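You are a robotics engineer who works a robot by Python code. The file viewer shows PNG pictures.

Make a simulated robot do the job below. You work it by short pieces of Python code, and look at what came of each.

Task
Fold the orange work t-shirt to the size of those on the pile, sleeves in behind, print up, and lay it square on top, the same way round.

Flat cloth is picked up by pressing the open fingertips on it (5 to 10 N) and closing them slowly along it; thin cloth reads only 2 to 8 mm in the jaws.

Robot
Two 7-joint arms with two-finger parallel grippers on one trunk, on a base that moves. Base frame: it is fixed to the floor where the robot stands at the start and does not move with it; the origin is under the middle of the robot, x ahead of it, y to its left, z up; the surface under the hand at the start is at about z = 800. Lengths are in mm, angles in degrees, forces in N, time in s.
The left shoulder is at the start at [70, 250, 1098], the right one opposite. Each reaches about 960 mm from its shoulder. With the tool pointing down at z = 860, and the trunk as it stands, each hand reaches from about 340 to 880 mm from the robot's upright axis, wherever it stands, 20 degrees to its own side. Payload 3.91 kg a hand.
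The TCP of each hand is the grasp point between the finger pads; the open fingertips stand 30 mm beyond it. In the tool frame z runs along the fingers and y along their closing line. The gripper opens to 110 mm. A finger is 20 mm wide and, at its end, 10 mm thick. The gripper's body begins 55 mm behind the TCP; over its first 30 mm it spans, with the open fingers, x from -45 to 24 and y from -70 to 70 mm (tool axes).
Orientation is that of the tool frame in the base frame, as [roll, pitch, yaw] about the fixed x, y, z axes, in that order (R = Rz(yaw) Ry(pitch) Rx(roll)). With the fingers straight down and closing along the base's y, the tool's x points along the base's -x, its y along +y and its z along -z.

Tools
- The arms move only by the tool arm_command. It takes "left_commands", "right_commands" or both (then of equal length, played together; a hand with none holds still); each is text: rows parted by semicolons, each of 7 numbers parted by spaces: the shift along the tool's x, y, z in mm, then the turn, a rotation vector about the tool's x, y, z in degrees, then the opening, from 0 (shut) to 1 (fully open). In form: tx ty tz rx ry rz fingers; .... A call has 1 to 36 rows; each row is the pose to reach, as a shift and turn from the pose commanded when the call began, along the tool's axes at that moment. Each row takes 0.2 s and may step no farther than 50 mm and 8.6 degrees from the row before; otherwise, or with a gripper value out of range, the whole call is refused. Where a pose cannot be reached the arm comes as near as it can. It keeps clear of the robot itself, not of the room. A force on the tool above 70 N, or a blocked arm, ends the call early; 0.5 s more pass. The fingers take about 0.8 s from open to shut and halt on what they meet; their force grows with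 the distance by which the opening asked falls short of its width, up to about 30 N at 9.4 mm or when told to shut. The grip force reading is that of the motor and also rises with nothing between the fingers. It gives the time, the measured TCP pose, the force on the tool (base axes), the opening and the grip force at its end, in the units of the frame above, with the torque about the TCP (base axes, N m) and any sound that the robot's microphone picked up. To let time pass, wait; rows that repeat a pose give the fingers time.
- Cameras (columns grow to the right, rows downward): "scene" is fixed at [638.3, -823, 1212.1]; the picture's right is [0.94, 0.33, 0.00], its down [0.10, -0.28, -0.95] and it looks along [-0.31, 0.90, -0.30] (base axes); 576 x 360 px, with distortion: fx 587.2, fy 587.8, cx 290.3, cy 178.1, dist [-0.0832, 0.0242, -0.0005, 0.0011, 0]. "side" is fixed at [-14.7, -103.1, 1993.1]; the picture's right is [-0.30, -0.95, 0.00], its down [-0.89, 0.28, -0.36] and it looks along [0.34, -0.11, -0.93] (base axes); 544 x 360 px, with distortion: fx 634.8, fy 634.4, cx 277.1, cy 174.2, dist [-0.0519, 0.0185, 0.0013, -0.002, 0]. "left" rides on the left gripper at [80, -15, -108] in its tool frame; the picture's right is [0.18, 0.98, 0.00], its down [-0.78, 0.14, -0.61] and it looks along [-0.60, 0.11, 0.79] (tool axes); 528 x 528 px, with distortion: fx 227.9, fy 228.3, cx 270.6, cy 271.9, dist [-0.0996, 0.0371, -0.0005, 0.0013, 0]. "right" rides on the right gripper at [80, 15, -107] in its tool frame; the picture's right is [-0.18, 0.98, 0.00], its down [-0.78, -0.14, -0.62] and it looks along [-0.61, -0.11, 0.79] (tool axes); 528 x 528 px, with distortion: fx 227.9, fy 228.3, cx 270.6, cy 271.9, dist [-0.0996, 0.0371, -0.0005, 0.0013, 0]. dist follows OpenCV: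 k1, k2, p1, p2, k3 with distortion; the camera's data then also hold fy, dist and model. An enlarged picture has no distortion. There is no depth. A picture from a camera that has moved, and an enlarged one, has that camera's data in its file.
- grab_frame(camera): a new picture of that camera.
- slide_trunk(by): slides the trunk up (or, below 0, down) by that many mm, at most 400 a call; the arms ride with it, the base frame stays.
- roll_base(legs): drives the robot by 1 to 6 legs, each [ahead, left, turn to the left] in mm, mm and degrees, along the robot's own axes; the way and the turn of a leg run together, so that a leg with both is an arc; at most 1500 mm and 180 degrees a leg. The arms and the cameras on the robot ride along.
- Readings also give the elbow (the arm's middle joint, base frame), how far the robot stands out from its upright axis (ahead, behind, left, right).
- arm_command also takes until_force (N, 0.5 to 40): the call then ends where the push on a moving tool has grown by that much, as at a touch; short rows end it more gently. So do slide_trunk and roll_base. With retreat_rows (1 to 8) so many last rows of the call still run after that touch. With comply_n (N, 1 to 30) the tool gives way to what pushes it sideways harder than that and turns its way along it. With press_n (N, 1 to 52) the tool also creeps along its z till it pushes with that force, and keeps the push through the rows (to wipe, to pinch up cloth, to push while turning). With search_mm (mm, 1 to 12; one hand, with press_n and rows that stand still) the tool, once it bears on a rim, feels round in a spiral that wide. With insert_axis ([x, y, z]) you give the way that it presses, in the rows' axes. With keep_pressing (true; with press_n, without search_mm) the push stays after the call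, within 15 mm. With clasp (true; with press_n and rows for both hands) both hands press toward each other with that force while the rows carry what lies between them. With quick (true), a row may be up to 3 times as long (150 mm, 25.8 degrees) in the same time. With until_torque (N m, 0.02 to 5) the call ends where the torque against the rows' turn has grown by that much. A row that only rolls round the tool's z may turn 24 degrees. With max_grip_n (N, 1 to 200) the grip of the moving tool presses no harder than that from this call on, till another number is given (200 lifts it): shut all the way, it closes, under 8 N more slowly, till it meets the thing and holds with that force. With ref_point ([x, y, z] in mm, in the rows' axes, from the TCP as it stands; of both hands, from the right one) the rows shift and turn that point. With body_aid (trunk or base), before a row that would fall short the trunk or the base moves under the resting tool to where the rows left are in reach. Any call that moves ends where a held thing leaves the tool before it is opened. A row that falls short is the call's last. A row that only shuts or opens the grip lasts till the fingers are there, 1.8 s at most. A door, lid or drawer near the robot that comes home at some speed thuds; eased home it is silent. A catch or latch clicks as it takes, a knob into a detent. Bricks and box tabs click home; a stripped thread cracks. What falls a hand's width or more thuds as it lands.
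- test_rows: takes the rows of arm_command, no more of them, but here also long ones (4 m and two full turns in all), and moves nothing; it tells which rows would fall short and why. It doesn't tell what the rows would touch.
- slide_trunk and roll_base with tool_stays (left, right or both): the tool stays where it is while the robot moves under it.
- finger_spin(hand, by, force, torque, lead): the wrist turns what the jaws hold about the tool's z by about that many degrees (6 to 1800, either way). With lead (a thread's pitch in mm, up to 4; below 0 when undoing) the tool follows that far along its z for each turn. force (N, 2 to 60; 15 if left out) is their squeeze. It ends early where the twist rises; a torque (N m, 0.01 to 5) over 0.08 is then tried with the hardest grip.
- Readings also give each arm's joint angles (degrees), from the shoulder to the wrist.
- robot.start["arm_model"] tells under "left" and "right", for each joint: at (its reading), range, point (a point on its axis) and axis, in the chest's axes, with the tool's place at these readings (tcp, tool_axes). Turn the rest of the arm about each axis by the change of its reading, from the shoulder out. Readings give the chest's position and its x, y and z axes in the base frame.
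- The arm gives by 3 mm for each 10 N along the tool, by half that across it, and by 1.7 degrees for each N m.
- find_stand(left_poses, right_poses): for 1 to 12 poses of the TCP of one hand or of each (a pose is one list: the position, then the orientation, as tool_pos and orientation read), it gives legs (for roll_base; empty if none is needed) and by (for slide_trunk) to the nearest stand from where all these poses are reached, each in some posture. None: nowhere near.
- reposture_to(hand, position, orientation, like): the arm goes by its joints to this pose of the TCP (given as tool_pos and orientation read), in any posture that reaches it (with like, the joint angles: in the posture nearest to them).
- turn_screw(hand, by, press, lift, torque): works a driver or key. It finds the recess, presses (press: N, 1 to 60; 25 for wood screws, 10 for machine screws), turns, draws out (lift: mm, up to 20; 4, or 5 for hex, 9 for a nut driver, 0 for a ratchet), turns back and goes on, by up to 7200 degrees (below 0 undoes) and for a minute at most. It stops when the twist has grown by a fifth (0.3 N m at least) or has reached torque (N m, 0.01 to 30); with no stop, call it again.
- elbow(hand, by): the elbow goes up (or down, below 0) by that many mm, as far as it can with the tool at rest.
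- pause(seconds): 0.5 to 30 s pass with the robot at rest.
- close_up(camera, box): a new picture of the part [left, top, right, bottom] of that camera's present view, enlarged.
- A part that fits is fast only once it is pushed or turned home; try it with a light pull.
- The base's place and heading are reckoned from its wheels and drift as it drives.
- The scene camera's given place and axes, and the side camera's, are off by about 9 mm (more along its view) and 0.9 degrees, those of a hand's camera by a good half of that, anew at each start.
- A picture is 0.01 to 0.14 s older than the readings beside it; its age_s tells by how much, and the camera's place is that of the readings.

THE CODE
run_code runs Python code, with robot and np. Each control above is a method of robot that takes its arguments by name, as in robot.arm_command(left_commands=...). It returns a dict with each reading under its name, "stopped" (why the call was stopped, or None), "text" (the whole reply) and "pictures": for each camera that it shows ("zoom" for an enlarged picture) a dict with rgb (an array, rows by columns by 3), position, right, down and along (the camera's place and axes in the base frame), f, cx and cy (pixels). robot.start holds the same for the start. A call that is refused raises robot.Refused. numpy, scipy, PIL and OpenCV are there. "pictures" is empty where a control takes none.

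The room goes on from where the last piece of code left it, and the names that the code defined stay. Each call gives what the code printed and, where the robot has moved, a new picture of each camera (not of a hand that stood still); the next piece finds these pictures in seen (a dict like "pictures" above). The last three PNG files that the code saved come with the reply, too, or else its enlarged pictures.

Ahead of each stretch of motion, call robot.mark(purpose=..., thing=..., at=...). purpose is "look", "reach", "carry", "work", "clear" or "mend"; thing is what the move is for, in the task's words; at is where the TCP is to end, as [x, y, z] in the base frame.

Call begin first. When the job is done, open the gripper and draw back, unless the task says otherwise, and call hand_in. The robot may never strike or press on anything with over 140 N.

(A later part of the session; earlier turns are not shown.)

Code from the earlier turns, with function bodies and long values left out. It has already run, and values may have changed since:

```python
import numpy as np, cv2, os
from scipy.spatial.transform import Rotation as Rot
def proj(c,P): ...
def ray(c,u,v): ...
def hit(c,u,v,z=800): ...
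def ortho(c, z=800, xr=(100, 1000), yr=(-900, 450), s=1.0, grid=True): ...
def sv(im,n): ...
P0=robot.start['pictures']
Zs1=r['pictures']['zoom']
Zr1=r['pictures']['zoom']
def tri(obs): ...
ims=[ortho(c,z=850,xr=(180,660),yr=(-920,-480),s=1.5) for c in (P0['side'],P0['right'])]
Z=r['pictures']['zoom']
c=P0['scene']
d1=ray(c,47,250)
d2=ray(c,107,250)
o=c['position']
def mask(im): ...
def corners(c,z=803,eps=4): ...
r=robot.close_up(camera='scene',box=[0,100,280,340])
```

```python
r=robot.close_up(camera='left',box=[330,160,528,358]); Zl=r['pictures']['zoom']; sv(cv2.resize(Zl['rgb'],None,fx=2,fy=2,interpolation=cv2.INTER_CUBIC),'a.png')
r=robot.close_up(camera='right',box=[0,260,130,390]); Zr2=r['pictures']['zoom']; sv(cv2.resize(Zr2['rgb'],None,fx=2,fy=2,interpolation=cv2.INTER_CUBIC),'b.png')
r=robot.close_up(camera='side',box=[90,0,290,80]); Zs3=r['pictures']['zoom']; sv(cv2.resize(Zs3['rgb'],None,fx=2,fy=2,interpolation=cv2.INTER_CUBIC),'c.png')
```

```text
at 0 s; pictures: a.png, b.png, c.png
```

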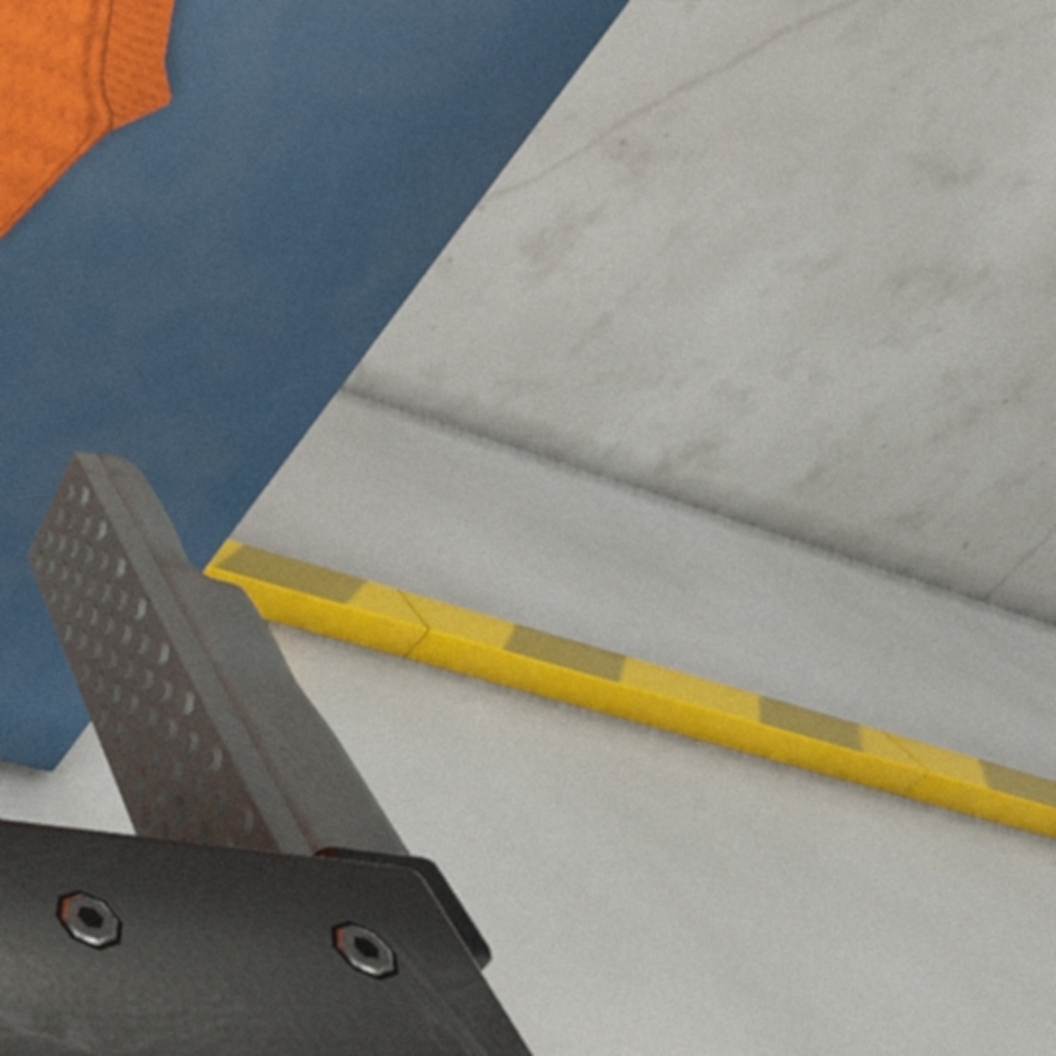

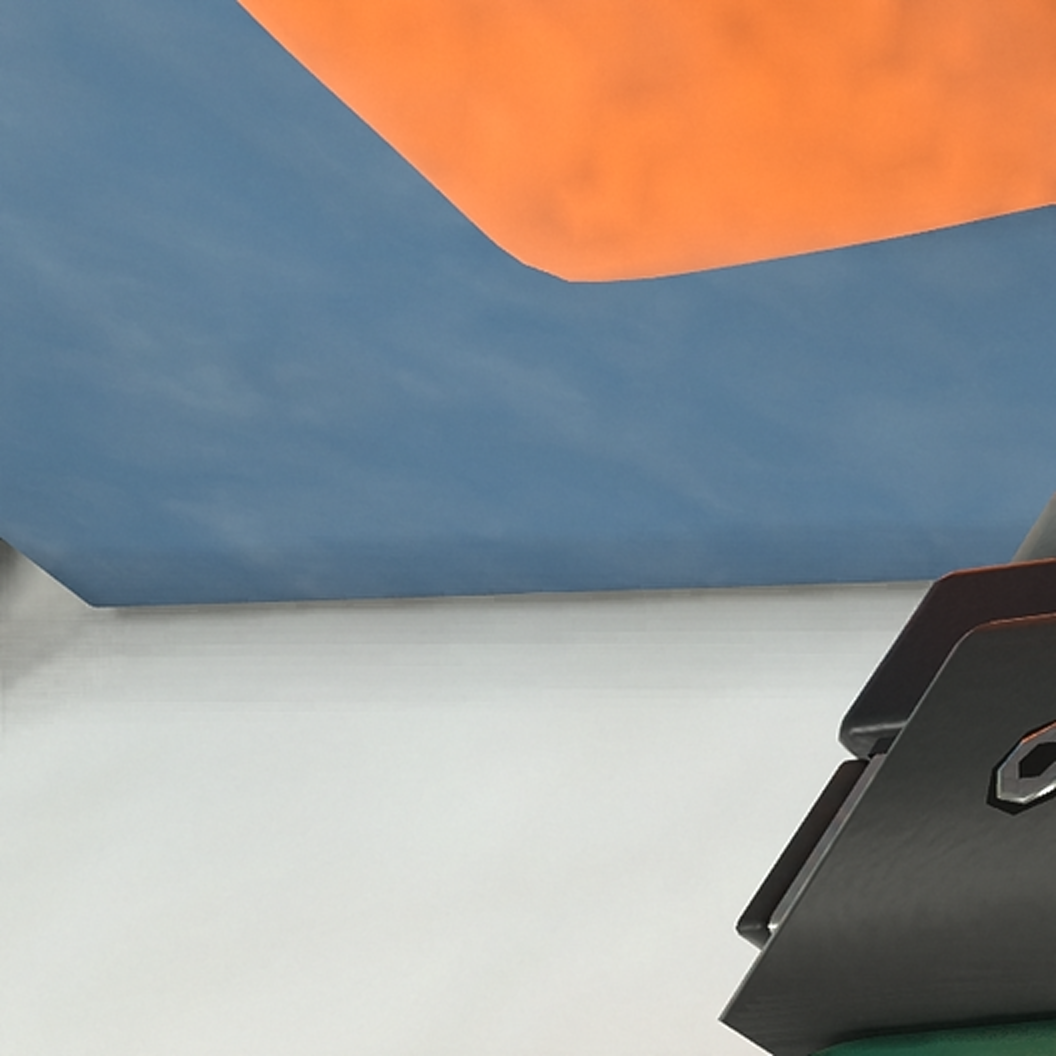

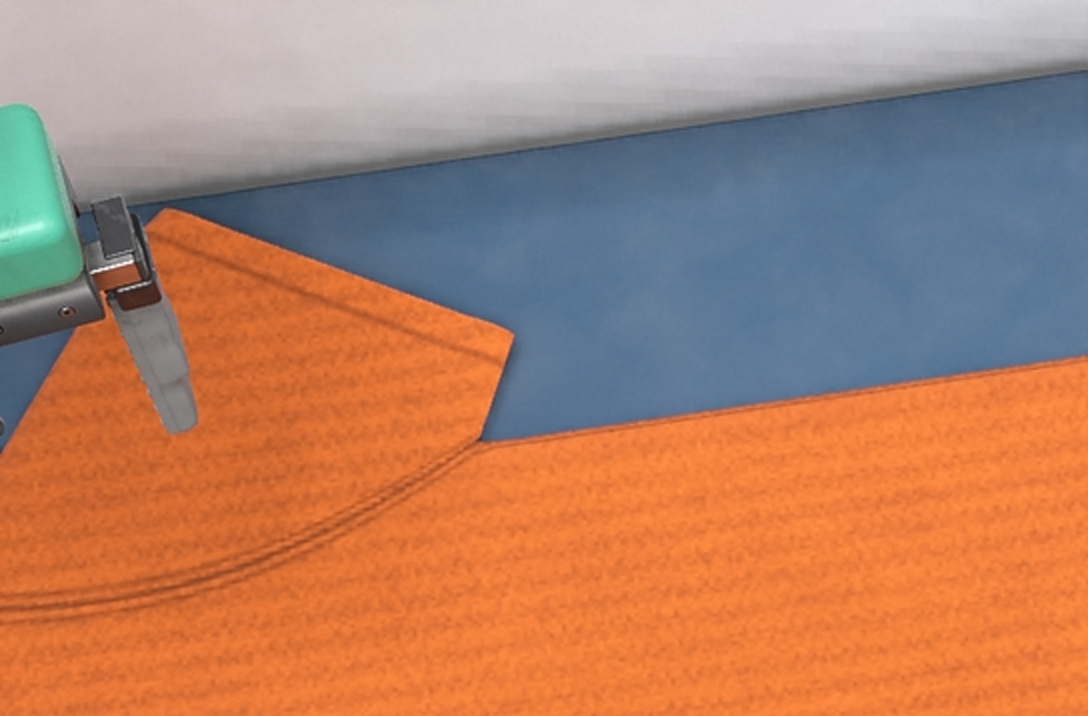

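```python
a=hit(Zl,345/2,391/2,0);b=hit(Zl,1050/2,620/2,0);print('wall foot',a,b)
print('table far edge (left cam)',hit(P0['left'],342,305),hit(P0['left'],0,226))
print('table far edge (side cam)',hit(Zs3,130/2,206/2),hit(Zs3,1080/2,71/2))
print('table far edge (right cam)',hit(Zr2,95/2,606/2),hit(Zr2,930/2,580/2),hit(P0['right'],520,321))
print('tip',hit(Zs3,168/2,209/2,803),hit(P0['left'],228,280,803),'cuff low',hit(Zs3,513/2,335/2,803),'pit',hit(Zs3,481/2,442/2,803))
th=np.radians(7.3); O=np.array([433.,-482.])
U=np.array([np.sin(th),np.cos(th)]); Wv=np.array([np.cos(th),-np.sin(th)])
def uw(p): d=np.asarray(p)[...,:2]-O; return np.stack([d@U,d@Wv],-1)
def xy(u,w): return O+u*U+w*Wv
print('wall',uw(a),uw(b))
for n in ('side','left','right'): print(n,uw(corners(P0[n])).round().tolist())
print(uw(hit(P0['left'],342,305)),uw(hit(P0['left'],0,226)))
```

```text
wall foot [1010.37288757  892.39305283    0.        ] [1162.68849702 2035.46344252    0.        ]
table far edge (left cam) [905.88389333 284.68457661 800.        ] [ 814.62969302 -477.95068764  800.        ]
table far edge (side cam) [878.45667547  -5.00353841 800.        ] [ 823.456201   -397.39542007  800.        ]
table far edge (right cam) [  744.80581736 -1218.94167898   800.        ] [ 783.22453524 -897.59455049  800.        ] [921.3053443  204.43772753 800.        ]
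tip [870.06969244 -19.76745088 803.        ] [871.01244495  -4.51385669 803.        ] cuff low [ 769.1383927 -139.2307661  803.       ] pit [ 725.0474045  -114.57515329  803.        ]
wall [1436.61649102  398.05624316] [2589.77558133  403.89345802]
side [[521.0, 371.0], [524.0, 358.0], [514.0, 312.0], [514.0, 273.0], [526.0, 275.0], [542.0, 330.0], [557.0, 324.0], [625.0, 218.0], [672.0, 103.0], [691.0, 76.0], [677.0, 45.0], [671.0, -2.0], [678.0, -46.0], [695.0, -79.0], [677.0, -101.0], [630.0, -228.0], [436.0, -264.0], [414.0, -261.0], [408.0, -253.0], [353.0, -253.0], [266.0, -243.0], [246.0, -255.0], [74.0, -258.0], [11.0, -234.0], [-2.0, -241.0], [-8.0, 54.0], [4.0, 72.0], [-10.0, 106.0], [-9.0, 121.0], [67.0, 116.0], [69.0, 139.0], [75.0, 148.0], [79.0, 121.0], [98.0, 77.0], [106.0, 79.0], [109.0, 96.0], [98.0, 156.0], [92.0, 166.0], [78.0, 170.0], [66.0, 208.0], [55.0, 215.0], [26.0, 218.0], [20.0, 236.0], [400.0, 243.0], [386.0, 294.0], [506.0, 371.0]]
left [[109.0, 240.0], [410.0, 243.0], [425.0, 252.0], [429.0, 314.0], [516.0, 371.0], [526.0, 372.0], [546.0, 352.0], [633.0, 215.0], [680.0, 97.0], [698.0, 78.0], [682.0, 44.0], [677.0, 3.0], [683.0, -44.0], [700.0, -76.0], [686.0, -89.0], [672.0, -119.0], [391.0, -34.0], [202.0, 41.0], [161.0, 119.0]]
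right [[556.0, 348.0], [636.0, 214.0], [469.0, -32.0], [370.0, -156.0], [221.0, -175.0], [2.0, -186.0], [1.0, 250.0], [303.0, 249.0], [239.0, 140.0], [233.0, 93.0], [251.0, 87.0], [264.0, 94.0], [295.0, 130.0], [321.0, 136.0], [463.0, 277.0], [484.0, 287.0], [546.0, 345.0]]
[820.55697758 371.63243014] [ 52.508118   378.02184734]
at 0 s; pictures: none, as the robot has not moved
```

```python
from scipy.spatial.transform import Slerp
S=dict(robot.start)
def upd(r):
    global S
    for k,v in r.items():
        if k!='pictures': S[k]=v
    return r
def pose(h): return np.array(S[h+'_tool_pos'],float), Rot.from_euler('xyz',S[h+'_orientation'],degrees=True)
def P3(u,w,z): return np.r_[xy(u,w),z]
def dir3(du,dw): return np.r_[du*U+dw*Wv,0.]
def Rdown(xdir,lean=None,ang=0):
    # tool z down, tool x along xdir; then fingers swung by ang toward the horizontal direction lean
    x=np.array(xdir,float);x/=np.linalg.norm(x);z=np.array([0,0,-1.]);R=Rot.from_matrix(np.c_[x,np.cross(z,x),z])
    if lean is not None and ang:
        ax=np.cross(z,lean);ax/=np.linalg.norm(ax);R=Rot.from_rotvec(ax*np.radians(ang))*R
    return R
def rows(h,seq,ref=None):
    p0,R0=ref or pose(h); out=[]
    for p,R,g in seq:
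        t=R0.inv().apply(np.array(p)-p0); rv=(R0.inv()*R).as_rotvec(degrees=True)
        out.append(' '.join('%.2f'%v for v in np.r_[t,rv])+' %.4f'%np.clip(g/110,0,1))
    return '; '.join(out)
def ease(n):
    t=np.arange(1,n+1)/n; return 0.5*t+0.5*(3*t*t-2*t**3)
def seg(a,b,n,via=None,e=True):
    (p0,R0,g0),(p1,R1,g1)=a,b; ts=ease(n) if e else np.arange(1,n+1)/n; sl=Slerp([0,1],Rot.concatenate([R0,R1])); out=[]
    for t in ts:
        t=min(t,1.)
        p=(1-t)*p0+t*p1 if via is None else (1-t)**2*p0+2*t*(1-t)*np.array(via)+t*t*p1
        out.append((p,sl(t),g0+(g1-g0)*t))
    return out
def now(h,g=None): p,R=pose(h); return (p,R,S[h+'_gripper_width'] if g is None else g)
def brief():
    for h in ('left','right'):
        p,R=pose(h); print(h,'pos',p,'uw',uw(p).round(1),'tip',np.r_[uw(p+R.apply([0,0,30])),(p+R.apply([0,0,30]))[2]].round(1),'ori',S[h+'_orientation'],'F',S[h+'_ft_force'],'w',S[h+'_gripper_width'],'gf',S[h+'_grasp_force'],'q',S[h+'_joint angles'])
    print('t',S['t'],'stopped',S['stopped'],'base',S['robot x, y, heading'],'chest',S['chest position'])
def go(L=None,R=None,**kw):
    a={}
    if L: a['left_commands']=rows('left',L)
    if R: a['right_commands']=rows('right',R)
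    r=upd(robot.arm_command(**a,**kw)); return r
def test(L=None,R=None):
    a={}
    if L: a['left_commands']=rows('left',L)
    if R: a['right_commands']=rows('right',R)
    return robot.test_rows(**a)['text']
def leg_to(x,y,hd):
    bx,by,bh=S['robot x, y, heading']; dh=hd-bh; a=np.radians(bh+dh/2)
    d=np.array([x-bx,y-by]); return [float(d@[np.cos(a),np.sin(a)]),float(d@[-np.sin(a),np.cos(a)]),float(dh)]
tgt=xy(265,-485); leg=leg_to(*tgt,-7.3); print(tgt,leg)
robot.mark(purpose='reach',thing='orange work t-shirt (far side)',at=P3(509,318,832).round().tolist())
r=upd(robot.roll_base(legs=[leg])); print(r['text'])
```

```text
[ -14.39668338 -157.52163754] [-7.770726634131988, -157.73629282968042, -7.3]
t: 2.0
left_tool_pos: [588.9, -192.7, 1091.8]
left_orientation: [179.9, -0.2, 172.5]
left_ft_force: [0.1, 0.0, 0.1]
left_ft_torque: [0.01, 0.01, 0.01]
left_gripper_width: 109.9
left_grasp_force: 0.1
left_joint angles: [109.7, 20.3, -90.8, 83.8, -72.1, 97.9, -115.4]
left_elbow: [454.0, 151.0, 1227.1]
right_tool_pos: [359.3, -600.1, 1064.6]
right_orientation: [-179.7, 0.3, 172.7]
right_ft_force: [0.1, -0.1, 0.0]
right_ft_torque: [0.03, 0.02, -0.01]
right_gripper_width: 109.9
right_grasp_force: 0.1
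right_joint angles: [138.9, 74.4, -118.4, 121.3, -70.3, 99.9, -134.8]
right_elbow: [57.1, -806.1, 1185.9]
trunk travel left (down, up): [-533.0, 407.0]
robot x, y, heading: [-18.6, -158.7, -7.5]
stands out: [660.0, 290.0, 440.0, 710.0]
chest position: [-15.7, -161.7, 1098.2]
chest axes: [[0.9916, -0.1292, -0.0036], [0.1292, 0.9916, 0.0009], [0.0034, -0.0013, 1.0]]
at 2 s; pictures: scene, right, left, side
```

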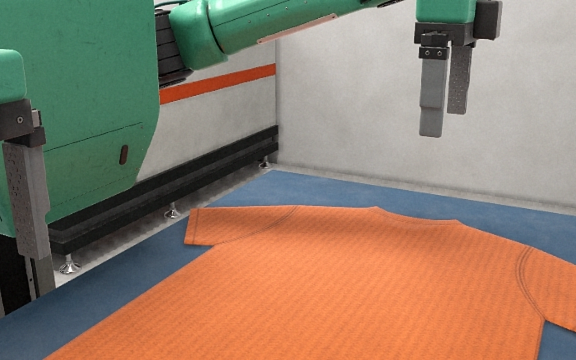

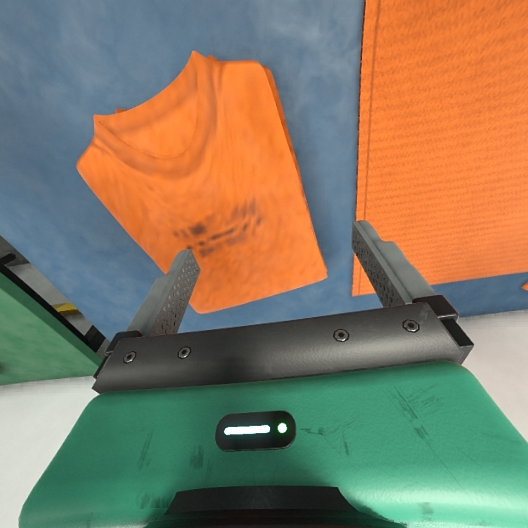

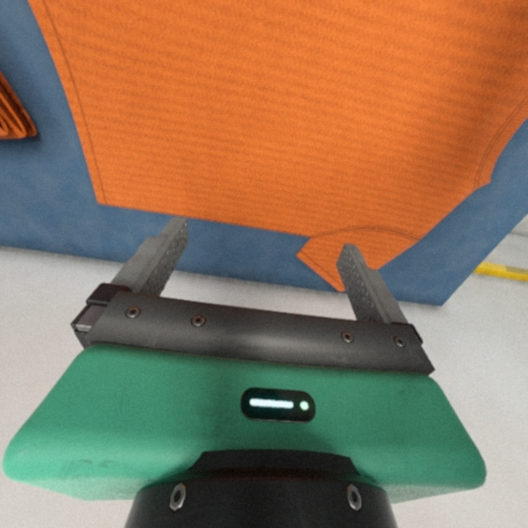

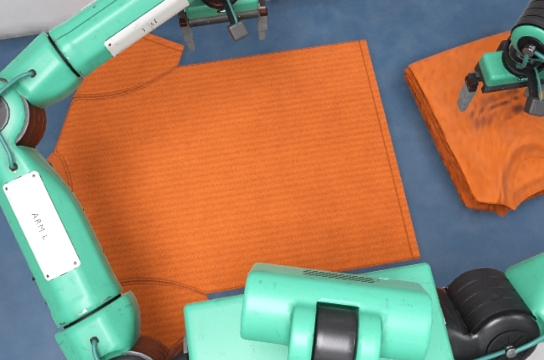

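```python
P1=dict(seen)
r=robot.close_up(camera='right',box=[60,30,350,320]); Zp=r['pictures']['zoom']; sv(cv2.resize(Zp['rgb'],None,fx=2,fy=2,interpolation=cv2.INTER_CUBIC),'b.png')
ims=[ortho(c,z=855,xr=(160,660),yr=(-920,-480),s=1.5) for c in (P1['side'],P1['right'],P0['right'])]
sv(np.hstack(ims),'a.png')
for n in ('side','left','right'): print(n,uw(corners(P1[n])).round().tolist())
xL=-dir3(1,0); xR=dir3(1,0)
hovL=(P3(509,300,895),Rdown(xL),44); hovR=(P3(30,215,895),Rdown(xR),44)
L=seg(now('left'),hovL,16); R=seg(now('right'),hovR,16)
L2=L+[(P3(509,318,830),Rdown(xL),44),(P3(509,135,1000),Rdown(xL),0),(P3(509,-40,845),Rdown(xL,dir3(0,1),35),0)]
R2=R+[(P3(30,221,830),Rdown(xR),44),(P3(30,135,900),Rdown(xR),0),(P3(30,60,845),Rdown(xR,dir3(0,1),35),0)]
print(test(L2,R2))
```

```text
side [[603.0, 252.0], [634.0, 200.0], [676.0, 93.0], [692.0, 75.0], [633.0, -28.0], [568.0, -205.0], [568.0, -225.0], [551.0, -222.0], [544.0, -232.0], [537.0, -259.0], [537.0, -310.0], [489.0, -345.0], [473.0, -340.0], [460.0, -315.0], [454.0, -267.0], [411.0, -265.0], [406.0, -253.0], [340.0, -253.0], [326.0, -227.0], [305.0, -212.0], [161.0, -257.0], [-1.0, -257.0], [-10.0, 235.0], [400.0, 243.0], [403.0, 248.0], [385.0, 291.0], [457.0, 339.0]]
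left [[694.0, 74.0], [676.0, 36.0], [674.0, -15.0], [568.0, -98.0], [384.0, -79.0], [101.0, -27.0], [2.0, 0.0], [1.0, 233.0], [406.0, 240.0], [410.0, 245.0], [394.0, 282.0], [396.0, 291.0], [523.0, 368.0], [528.0, 363.0], [524.0, 352.0], [483.0, 296.0], [483.0, 245.0], [505.0, 242.0], [555.0, 288.0], [579.0, 291.0], [631.0, 208.0], [677.0, 92.0]]
right [[384.0, 242.0], [248.0, -30.0], [166.0, -164.0], [2.0, -206.0], [4.0, 60.0], [22.0, 63.0], [54.0, 108.0], [80.0, 118.0], [179.0, 244.0]]
every row is in reach
at 2 s; pictures: scene, side, b.png, a.png
```

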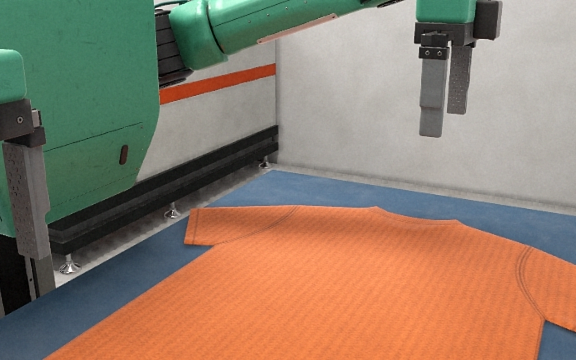

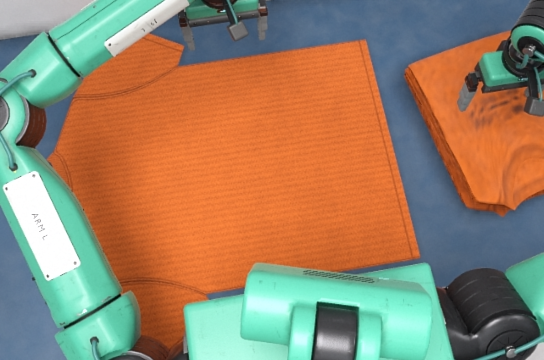

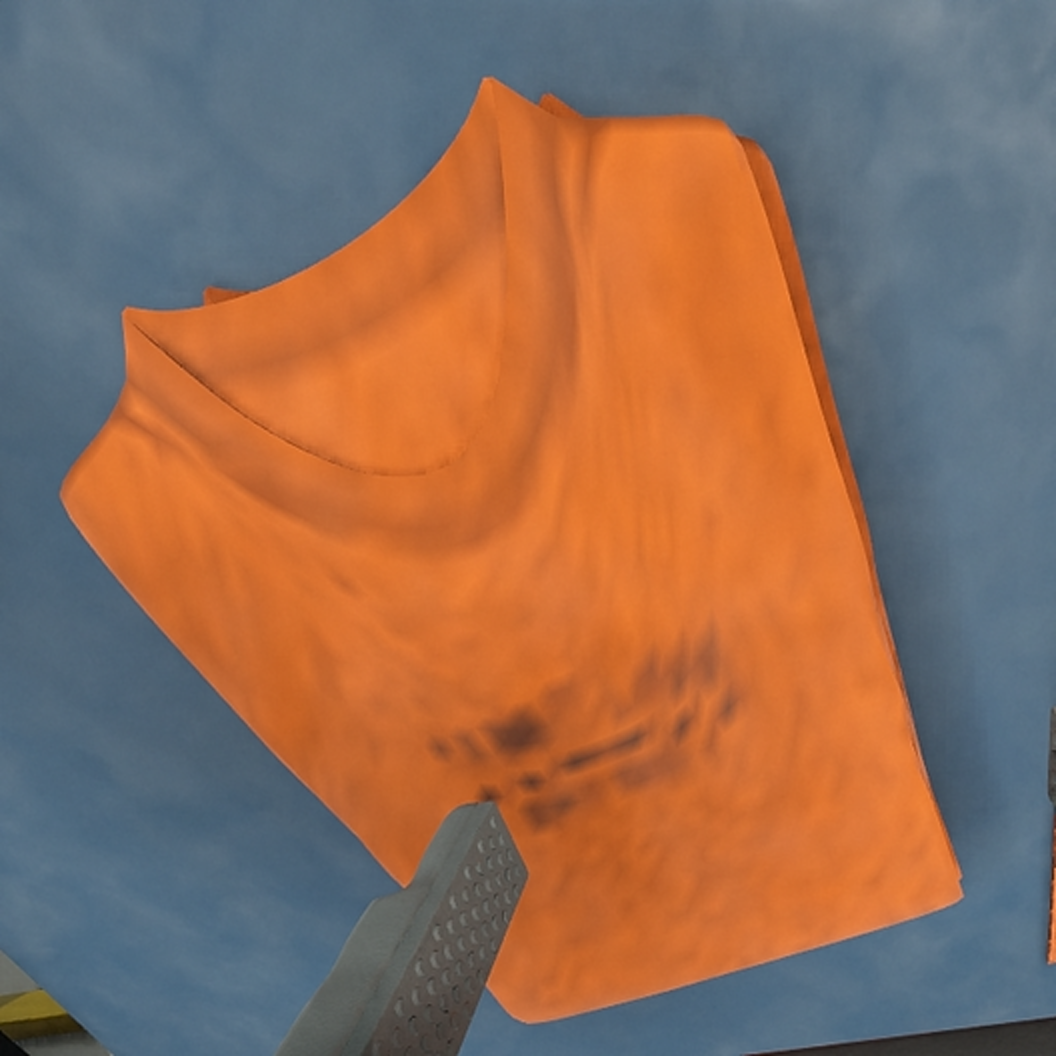

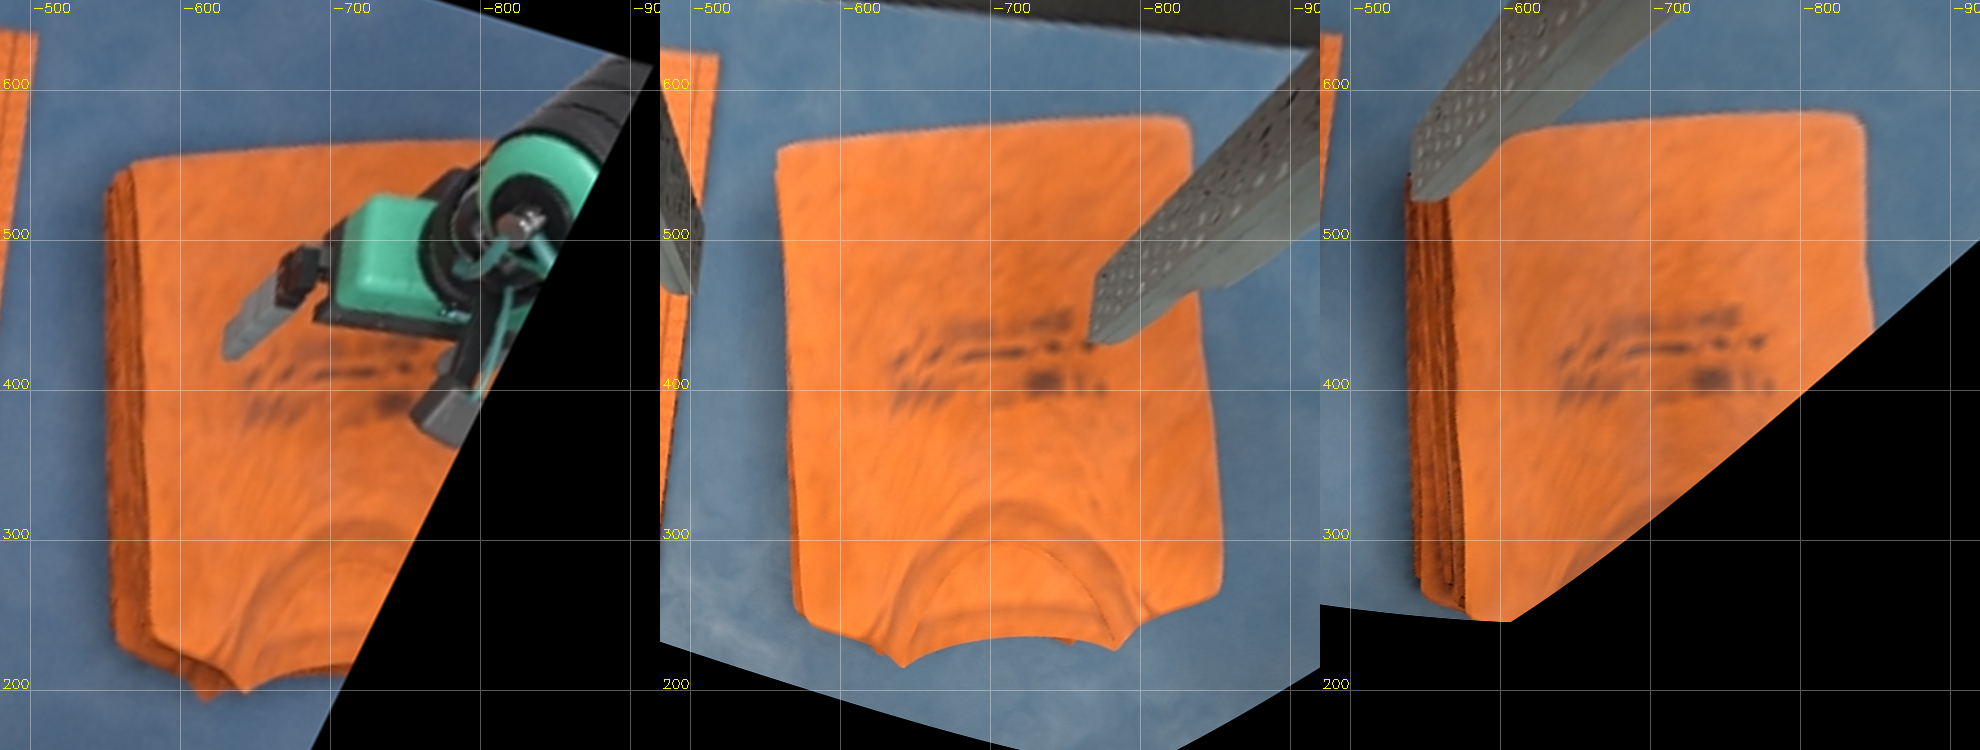

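```python
robot.mark(purpose='reach',thing='orange work t-shirt (far sleeve and far hem corner)',at=hovL[0].round().tolist())
hovL=(P3(509,300,880),Rdown(xL),44); hovR=(P3(32,210,880),Rdown(xR),44)
L=seg(now('left'),hovL,15,via=P3(480,270,1020)); R=seg(now('right'),hovR,15,via=P3(20,150,1020))
r=go(L,R); brief()
def orthoS(c,z=803,ur=(-60,760),wr=(-420,420),s=1.0,step=50,marks=()):
    # shirt frame: picture up = +w, picture right = -u
    ws=np.arange(wr[1],wr[0],-1/s); us=np.arange(ur[1],ur[0],-1/s)
    Wg,Ug=np.meshgrid(ws,us,indexing='ij')
    Pw=np.concatenate([O+Ug[...,None]*U+Wg[...,None]*Wv,np.full(Ug.shape+(1,),z)],-1)
    uv=np.nan_to_num(proj(c,Pw),nan=-10).astype(np.float32)
    im=np.ascontiguousarray(cv2.remap(c['rgb'],uv[...,0],uv[...,1],cv2.INTER_CUBIC)); ov=im.copy()
    for w in range(int(np.ceil(wr[0]/step))*step,wr[1],step):
        q=int((wr[1]-w)*s); cv2.line(ov,(0,q),(im.shape[1],q),(255,255,255),1)
        for I in (im,ov): cv2.putText(I,str(w),(2,q-2),0,0.42,(255,255,0),1)
    for u in range(int(np.ceil(ur[0]/step))*step,ur[1],step):
        q=int((ur[1]-u)*s); cv2.line(ov,(q,0),(q,im.shape[0]),(255,255,255),1)
        for I in (im,ov): cv2.putText(I,str(u),(q+2,12),0,0.42,(255,255,0),1)
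    im=cv2.addWeighted(im,0.72,ov,0.28,0)
    for u,w in marks: cv2.circle(im,(int((ur[1]-u)*s),int((wr[1]-w)*s)),4,(0,255,0),1)
    return im
pl=robot.grab_frame(camera='left')['pictures']['left']; pr=robot.grab_frame(camera='right')['pictures']['right']
sv(np.hstack([orthoS(pl,ur=(380,660),wr=(160,420),s=2.5,step=20),orthoS(pr,ur=(-100,180),wr=(80,340),s=2.5,step=20)]),'a.png')
```

```text
left pos [795.7 -14.9 879.8] uw [509.4 300.4] tip [509.3 300.4 849.8] ori [179.9, -0.1, -97.4] F [-0.1, -0.1, 0.1] w 43.9 gf 0.1 q [93.3, 23.4, -102.8, 50.0, -80.3, 83.0, -64.3]
right pos [ 644.9 -476.2  881.2] uw [ 32.7 209.4] tip [ 32.7 209.4 851.2] ori [-179.9, 0.0, 83.0] F [0.3, -0.3, 0.3] w 43.9 gf 0.1 q [108.2, 29.6, -125.0, 77.6, -67.8, 69.3, -51.3]
t 6.2 stopped None base [-18.6, -158.6, -7.5] chest [-14.1, -161.2, 1097.5]
at 6 s; pictures: scene, right, left, side, a.png
```

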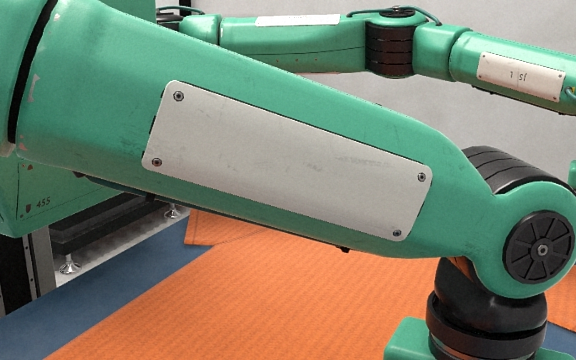

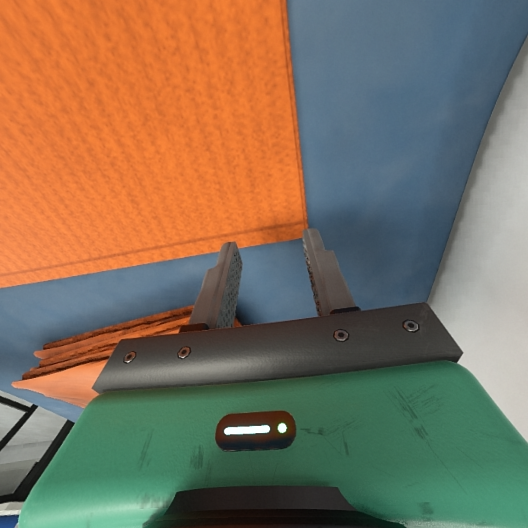

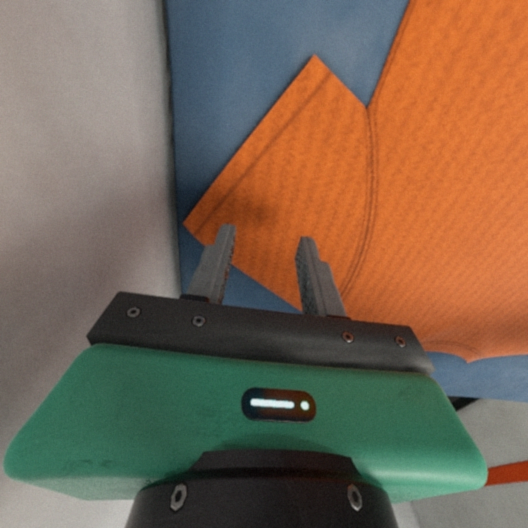

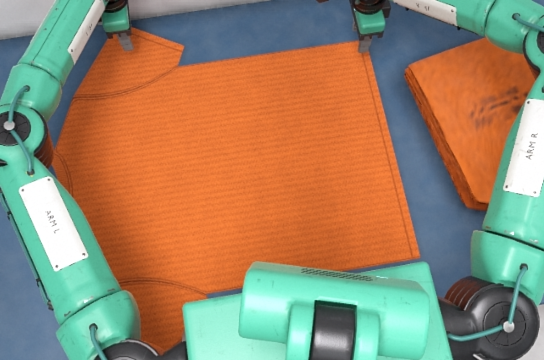

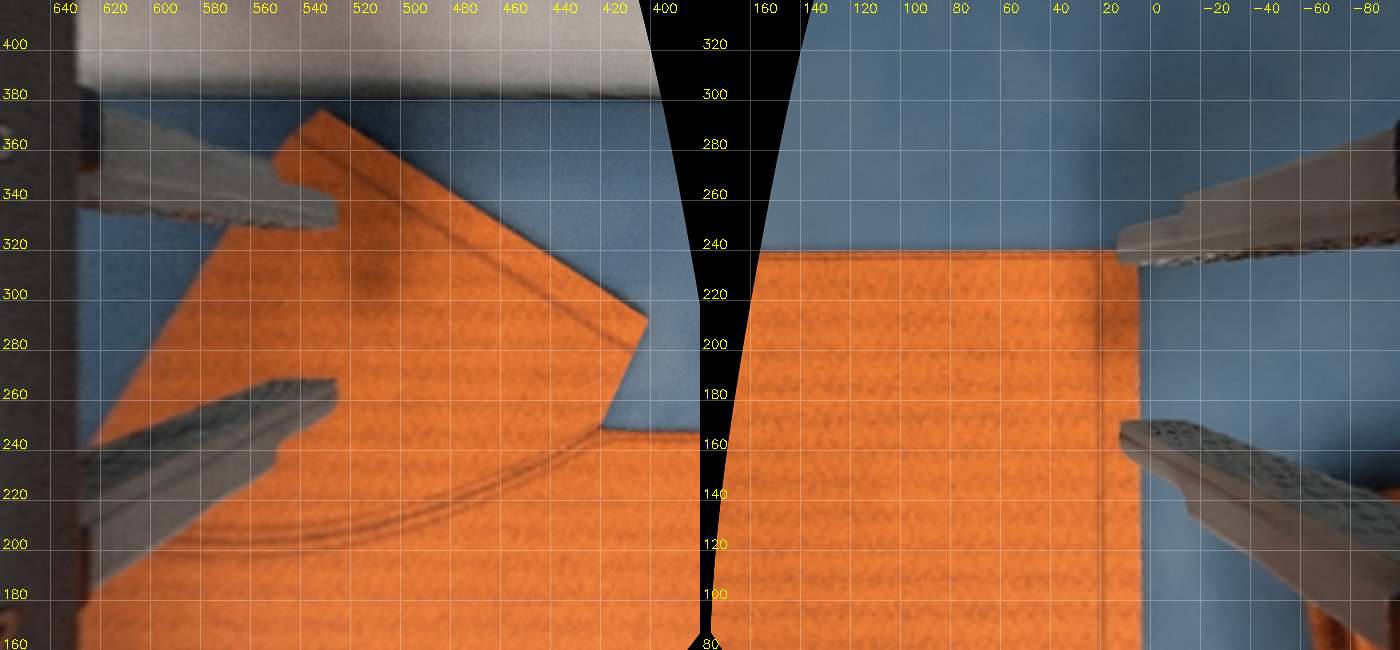

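```python
gL=(P3(520,316,842),Rdown(xL),44); gR=(P3(30,210,842),Rdown(xR),44)
robot.mark(purpose='reach',thing='orange work t-shirt (far sleeve and far hem corner)',at=P3(520,316,832).round().tolist())
r=go(seg(now('left'),gL,3),seg(now('right'),gR,3)); 
st='; '.join(['0 0 0 0 0 0 0.4']*6)
r=upd(robot.arm_command(left_commands=st,right_commands=st,press_n=7)); print(r['text']); brief()
```

```text
t: 9.4
left_tool_pos: [811.2, -6.5, 830.2]
left_orientation: [-179.8, 0.0, -97.3]
left_ft_force: [-1.2, -0.5, 7.3]
left_mean force: [0.0, -0.02, 1.3]
left_ft_torque: [-0.03, 0.13, 0.01]
left_gripper_width: 43.9
left_grasp_force: 0.2
left_joint angles: [88.5, 20.5, -102.9, 42.1, -81.1, 79.7, -68.9]
left_elbow: [475.9, 149.9, 1084.0]
right_tool_pos: [644.1, -479.2, 829.8]
right_orientation: [-179.9, -0.1, 82.4]
right_ft_force: [0.9, -0.2, 5.2]
right_mean force: [0.41, -0.14, 1.61]
right_ft_torque: [0.04, 0.11, 0.0]
right_gripper_width: 43.9
right_grasp_force: 0.0
right_joint angles: [102.8, 29.5, -124.5, 76.3, -71.1, 66.1, -50.5]
right_elbow: [341.0, -642.9, 1166.0]
left joints allow a turn about the tool's z of: [100.0, -240.0]
right joints allow a turn about the tool's z of: [230.0, -120.0]
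trunk travel left (down, up): [-533.0, 407.0]
robot x, y, heading: [-18.6, -158.6, -7.5]
stands out: [860.0, 290.0, 450.0, 520.0]
chest position: [-15.4, -161.2, 1098.3]
chest axes: [[0.9916, -0.1291, -0.0038], [0.1291, 0.9916, 0.0003], [0.0038, -0.0008, 1.0]]
left pos [811.2  -6.5 830.2] uw [519.7 314.7] tip [519.7 314.8 800.2] ori [-179.8, 0.0, -97.3] F [-1.2, -0.5, 7.3] w 43.9 gf 0.2 q [88.5, 20.5, -102.9, 42.1, -81.1, 79.7, -68.9]
right pos [ 644.1 -479.2  829.8] uw [ 29.6 209. ] tip [ 29.7 209.  799.8] ori [-179.9, -0.1, 82.4] F [0.9, -0.2, 5.2] w 43.9 gf 0.0 q [102.8, 29.5, -124.5, 76.3, -71.1, 66.1, -50.5]
t 9.4 stopped None base [-18.6, -158.6, -7.5] chest [-15.4, -161.2, 1098.3]
at 9 s; pictures: scene, right, left, side
```

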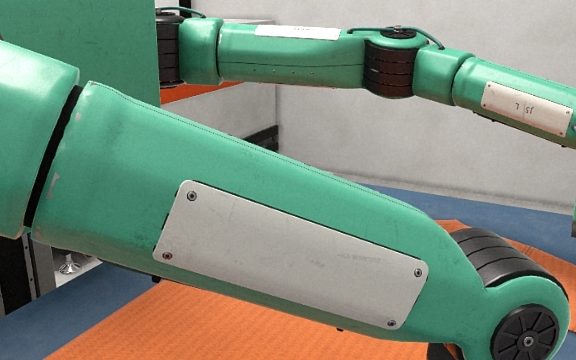

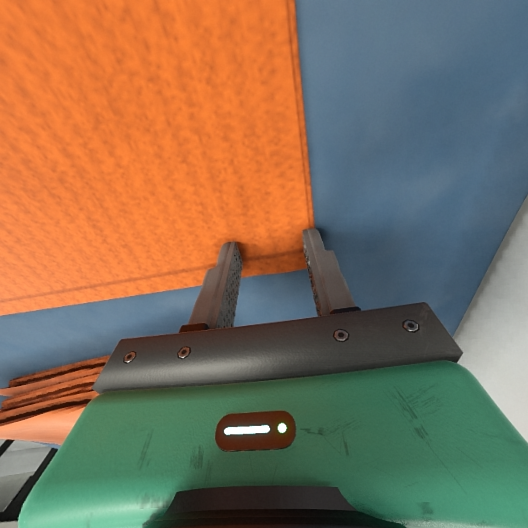

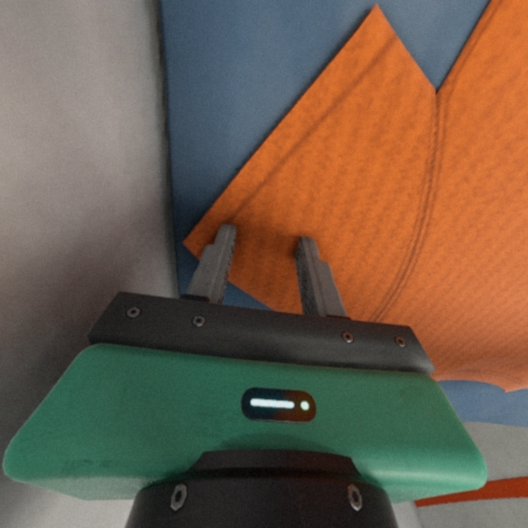

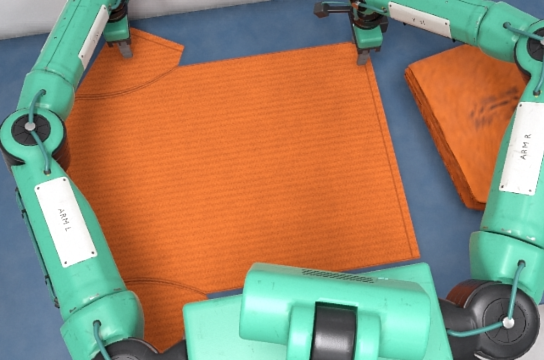

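```python
def pinch_rows(g0,shift,n=9,lead=1,tail=2):
    out=['0 0 0 0 0 0 %.4f'%(g0/110)]*lead
    for i in range(1,n+1): out.append('0 %.2f 0 0 0 0 %.4f'%(shift*i/n,g0*(1-i/n)/110))
    out+= [out[-1]]*tail
    return '; '.join(out)
robot.mark(purpose='work',thing='orange work t-shirt (pinch far sleeve and hem corner)',at=P3(520,297,830).round().tolist())
r=upd(robot.arm_command(left_commands=pinch_rows(44,18),right_commands=pinch_rows(44,-18),press_n=7)); brief()
def zooms(box=(190,170,350,330),name='a.png'):
    a=robot.close_up(camera='left',box=list(box))['pictures']['zoom']['rgb'];b=robot.close_up(camera='right',box=list(box))['pictures']['zoom']['rgb']
    sv(np.hstack([a,b]),name)
zooms()
```

```text
left pos [794.1  -3.8 830.4] uw [520.2 297.4] tip [520.1 297.5 800.4] ori [-179.8, -0.2, -96.9] F [1.6, -0.1, 7.5] w 5.0 gf 4.0 q [89.3, 24.1, -103.1, 49.6, -81.7, 78.9, -64.7]
right pos [ 627.7 -476.1  830.1] uw [ 30.6 192.4] tip [ 30.6 192.6 800.1] ori [179.5, 0.0, 82.3] F [1.8, 0.2, 6.5] w 6.6 gf 4.9 q [104.0, 31.2, -125.1, 80.9, -72.8, 64.8, -47.4]
t 12.0 stopped None base [-18.6, -158.6, -7.5] chest [-15.4, -161.0, 1098.1]
at 12 s; pictures: scene, right, left, side, a.png
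```

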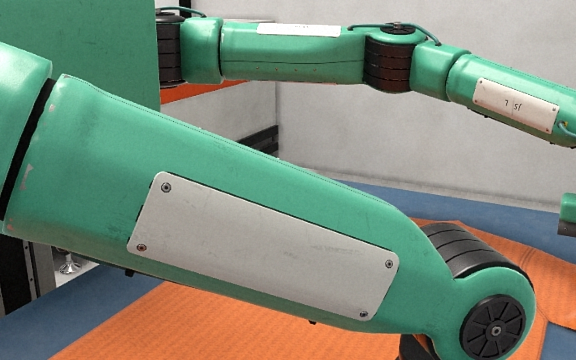

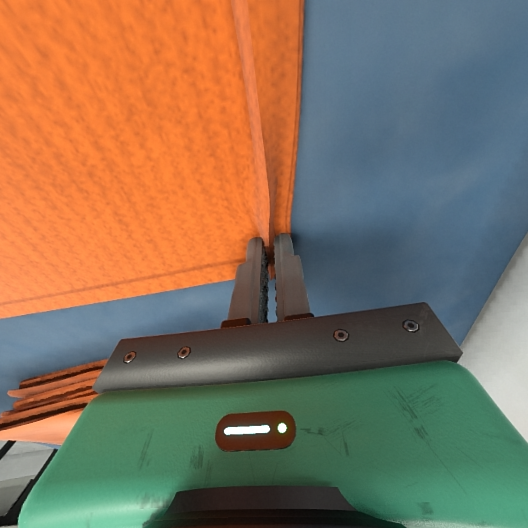

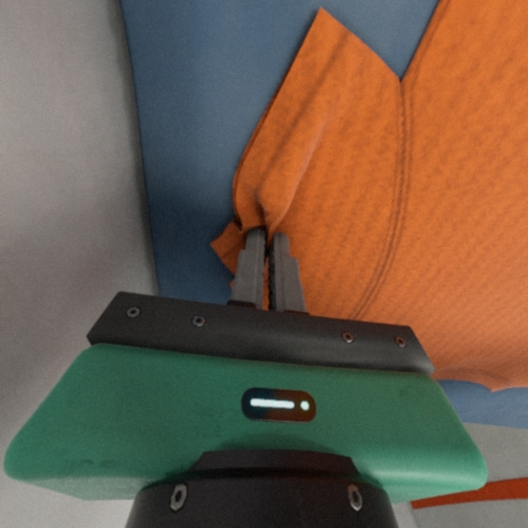

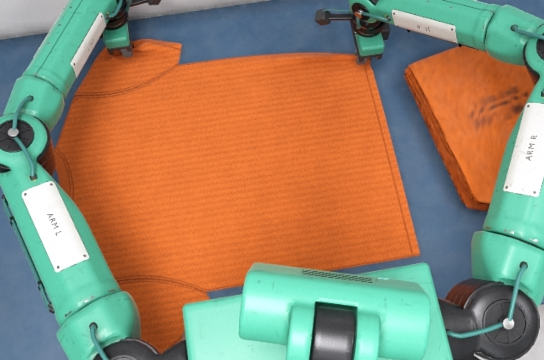

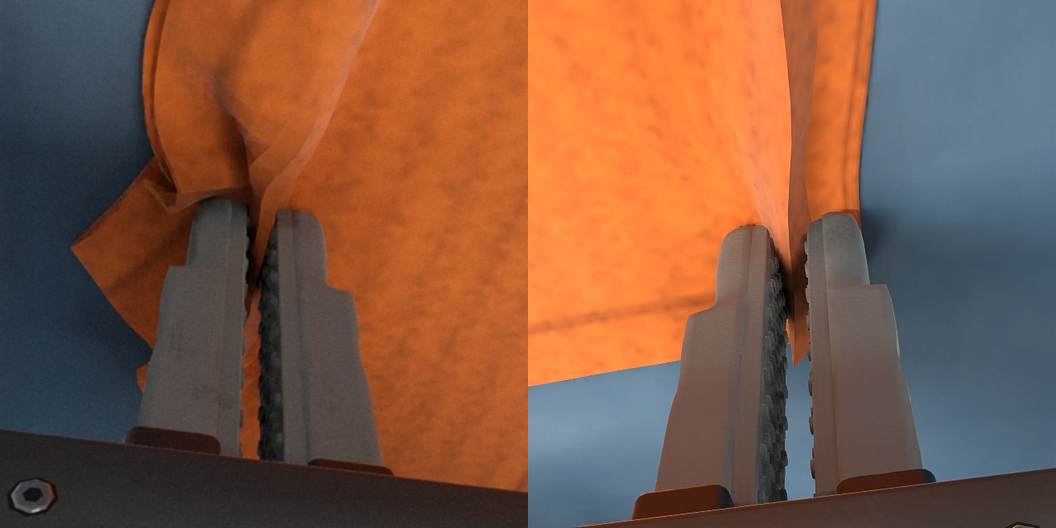

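```python
def tipPose(u,w,zt,xd,lean=None,ang=0,g=0):
    R=Rdown(xd,lean,ang); return (P3(u,w,zt)-R.apply([0,0,30]),R,g)
def foldpt(t,w0,w1,z0,z1,H):
    # rounded tent path
    s=2*t-1; k=0.30
    h=(np.sqrt(1+k*k)-np.sqrt(s*s+k*k))/(np.sqrt(1+k*k)-k)
    h=0.75*h+0.25*np.sqrt(max(0,1-s*s))
    return w0+(w1-w0)*t, z0+(z1-z0)*t+H*h
def tilt(t,A=40): return A*np.clip((t-0.3)/0.65,0,1)
def far(t):
    w,z=foldpt(t,297,-10,801,818,135); a=tipPose(520,w,z,xL,dir3(0,1),tilt(t))
    w,z=foldpt(t,192,79,801,816,52); b=tipPose(30-3*min(1,4*t),w,z,xR,dir3(0,1),tilt(t))
    return a,b
ts=[0.015,0.05,0.1,0.16,0.22,0.28,0.34,0.40,0.46,0.52,0.56]
robot.mark(purpose='work',thing='orange work t-shirt (fold far side in)',at=far(1)[0][0].round().tolist())
r=go([far(t)[0] for t in ts],[far(t)[1] for t in ts]); brief()
r=robot.close_up(camera='side',box=[60,10,420,200]); sv(cv2.resize(r['pictures']['zoom']['rgb'],None,fx=2,fy=2,interpolation=cv2.INTER_CUBIC),'a.png')
```

```text
left pos [614.7  19.3 968. ] uw [520.3 116.5] tip [520.4 124.8 939.2] ori [-164.0, 0.1, -97.4] F [-0.2, -0.6, -0.1] w 4.6 gf 3.5 q [106.5, 51.9, -102.9, 108.7, -94.0, 78.1, -32.8]
right pos [ 555.6 -471.4  885.6] uw [ 26.1 120.3] tip [ 26.2 128.2 856.7] ori [164.7, -0.1, 82.8] F [0.3, 0.2, 0.5] w 4.0 gf 29.8 q [112.1, 43.9, -123.4, 107.7, -94.4, 61.0, -26.7]
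t 14.7 stopped None base [-18.6, -158.6, -7.5] chest [-15.2, -161.0, 1098.5]
at 15 s; pictures: scene, right, left, side, a.png
```

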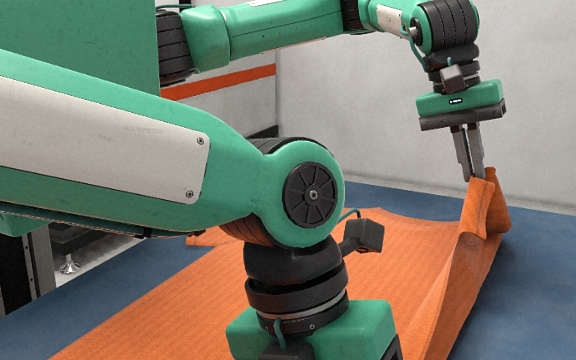

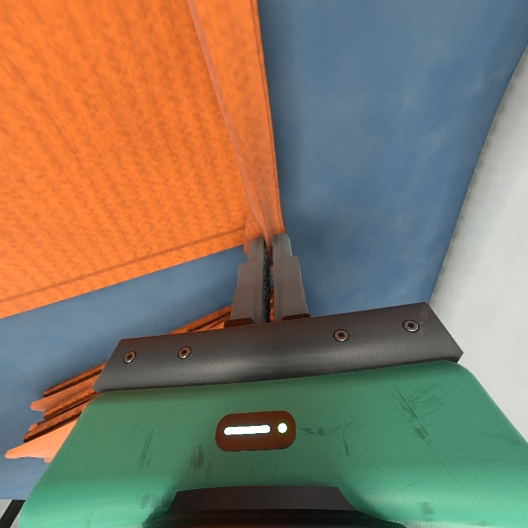

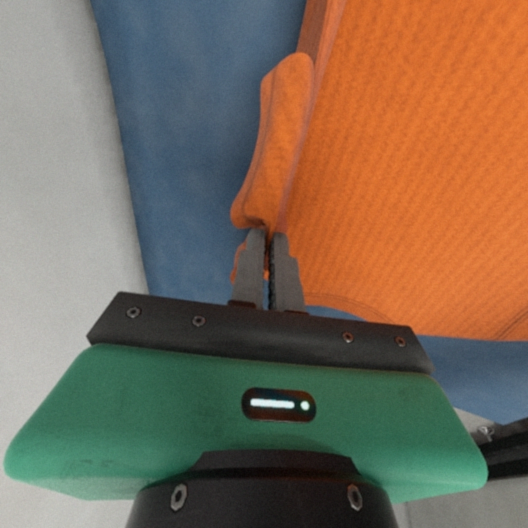

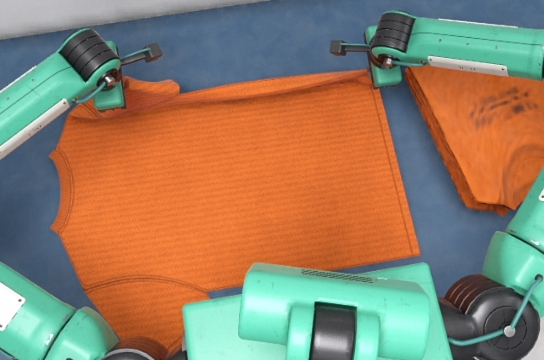

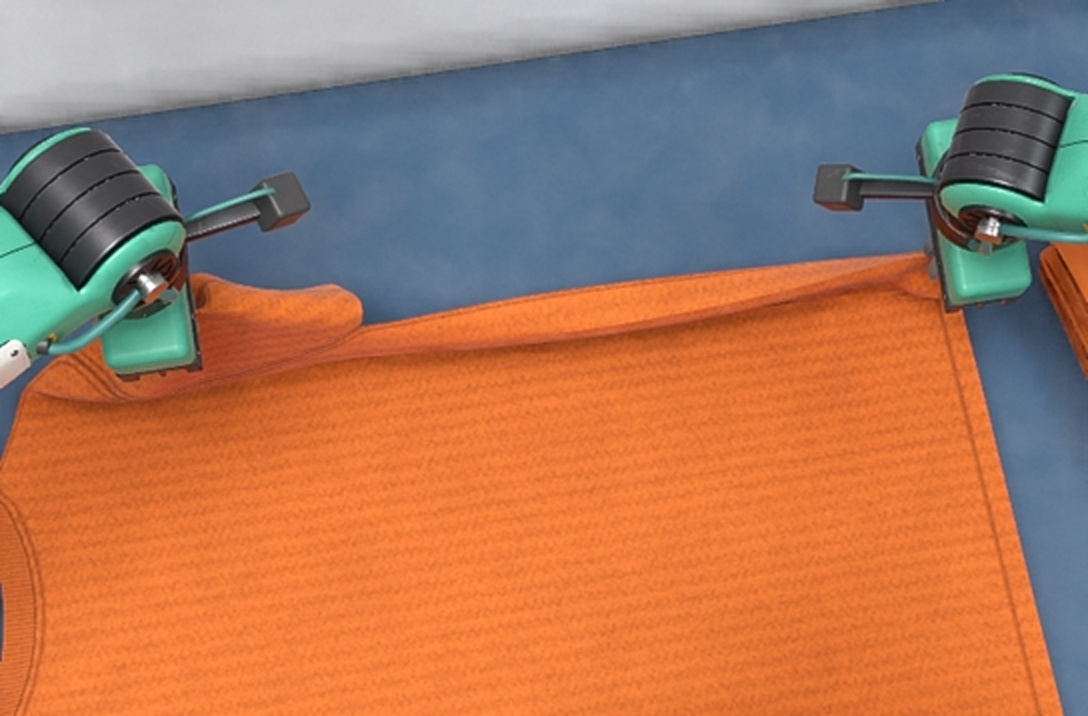

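```python
ts=[0.60,0.66,0.72,0.78,0.84,0.89,0.93,0.965,0.99,1.0]
robot.mark(purpose='work',thing='orange work t-shirt (fold far side in)',at=far(1)[0][0].round().tolist())
r=go([far(t)[0] for t in ts],[far(t)[1] for t in ts]); brief()
sv(orthoS(robot.grab_frame(camera='side')['pictures']['side'],s=1.3),'a.png')
zooms((120,100,420,400),'b.png')
```

```text
left pos [469.8  38.4 840.7] uw [520.9 -29.6] tip [520.9 -10.4 817.7] ori [-140.1, 0.1, -97.4] F [-0.4, -0.2, 0.0] w 4.6 gf 3.7 q [89.4, 65.5, -114.5, 142.4, -152.3, 72.3, 1.8]
right pos [ 495.4 -462.8  838.8] uw [27.  59.5] tip [ 26.9  78.8 815.9] ori [139.8, 0.1, 82.6] F [0.5, 0.0, 0.9] w 4.0 gf 30.0 q [101.4, 52.2, -124.2, 128.4, -145.4, 63.4, 6.3]
t 18.8 stopped None base [-18.6, -158.6, -7.5] chest [-16.2, -160.4, 1098.4]
at 19 s; pictures: scene, right, left, side, a.png, b.png
```

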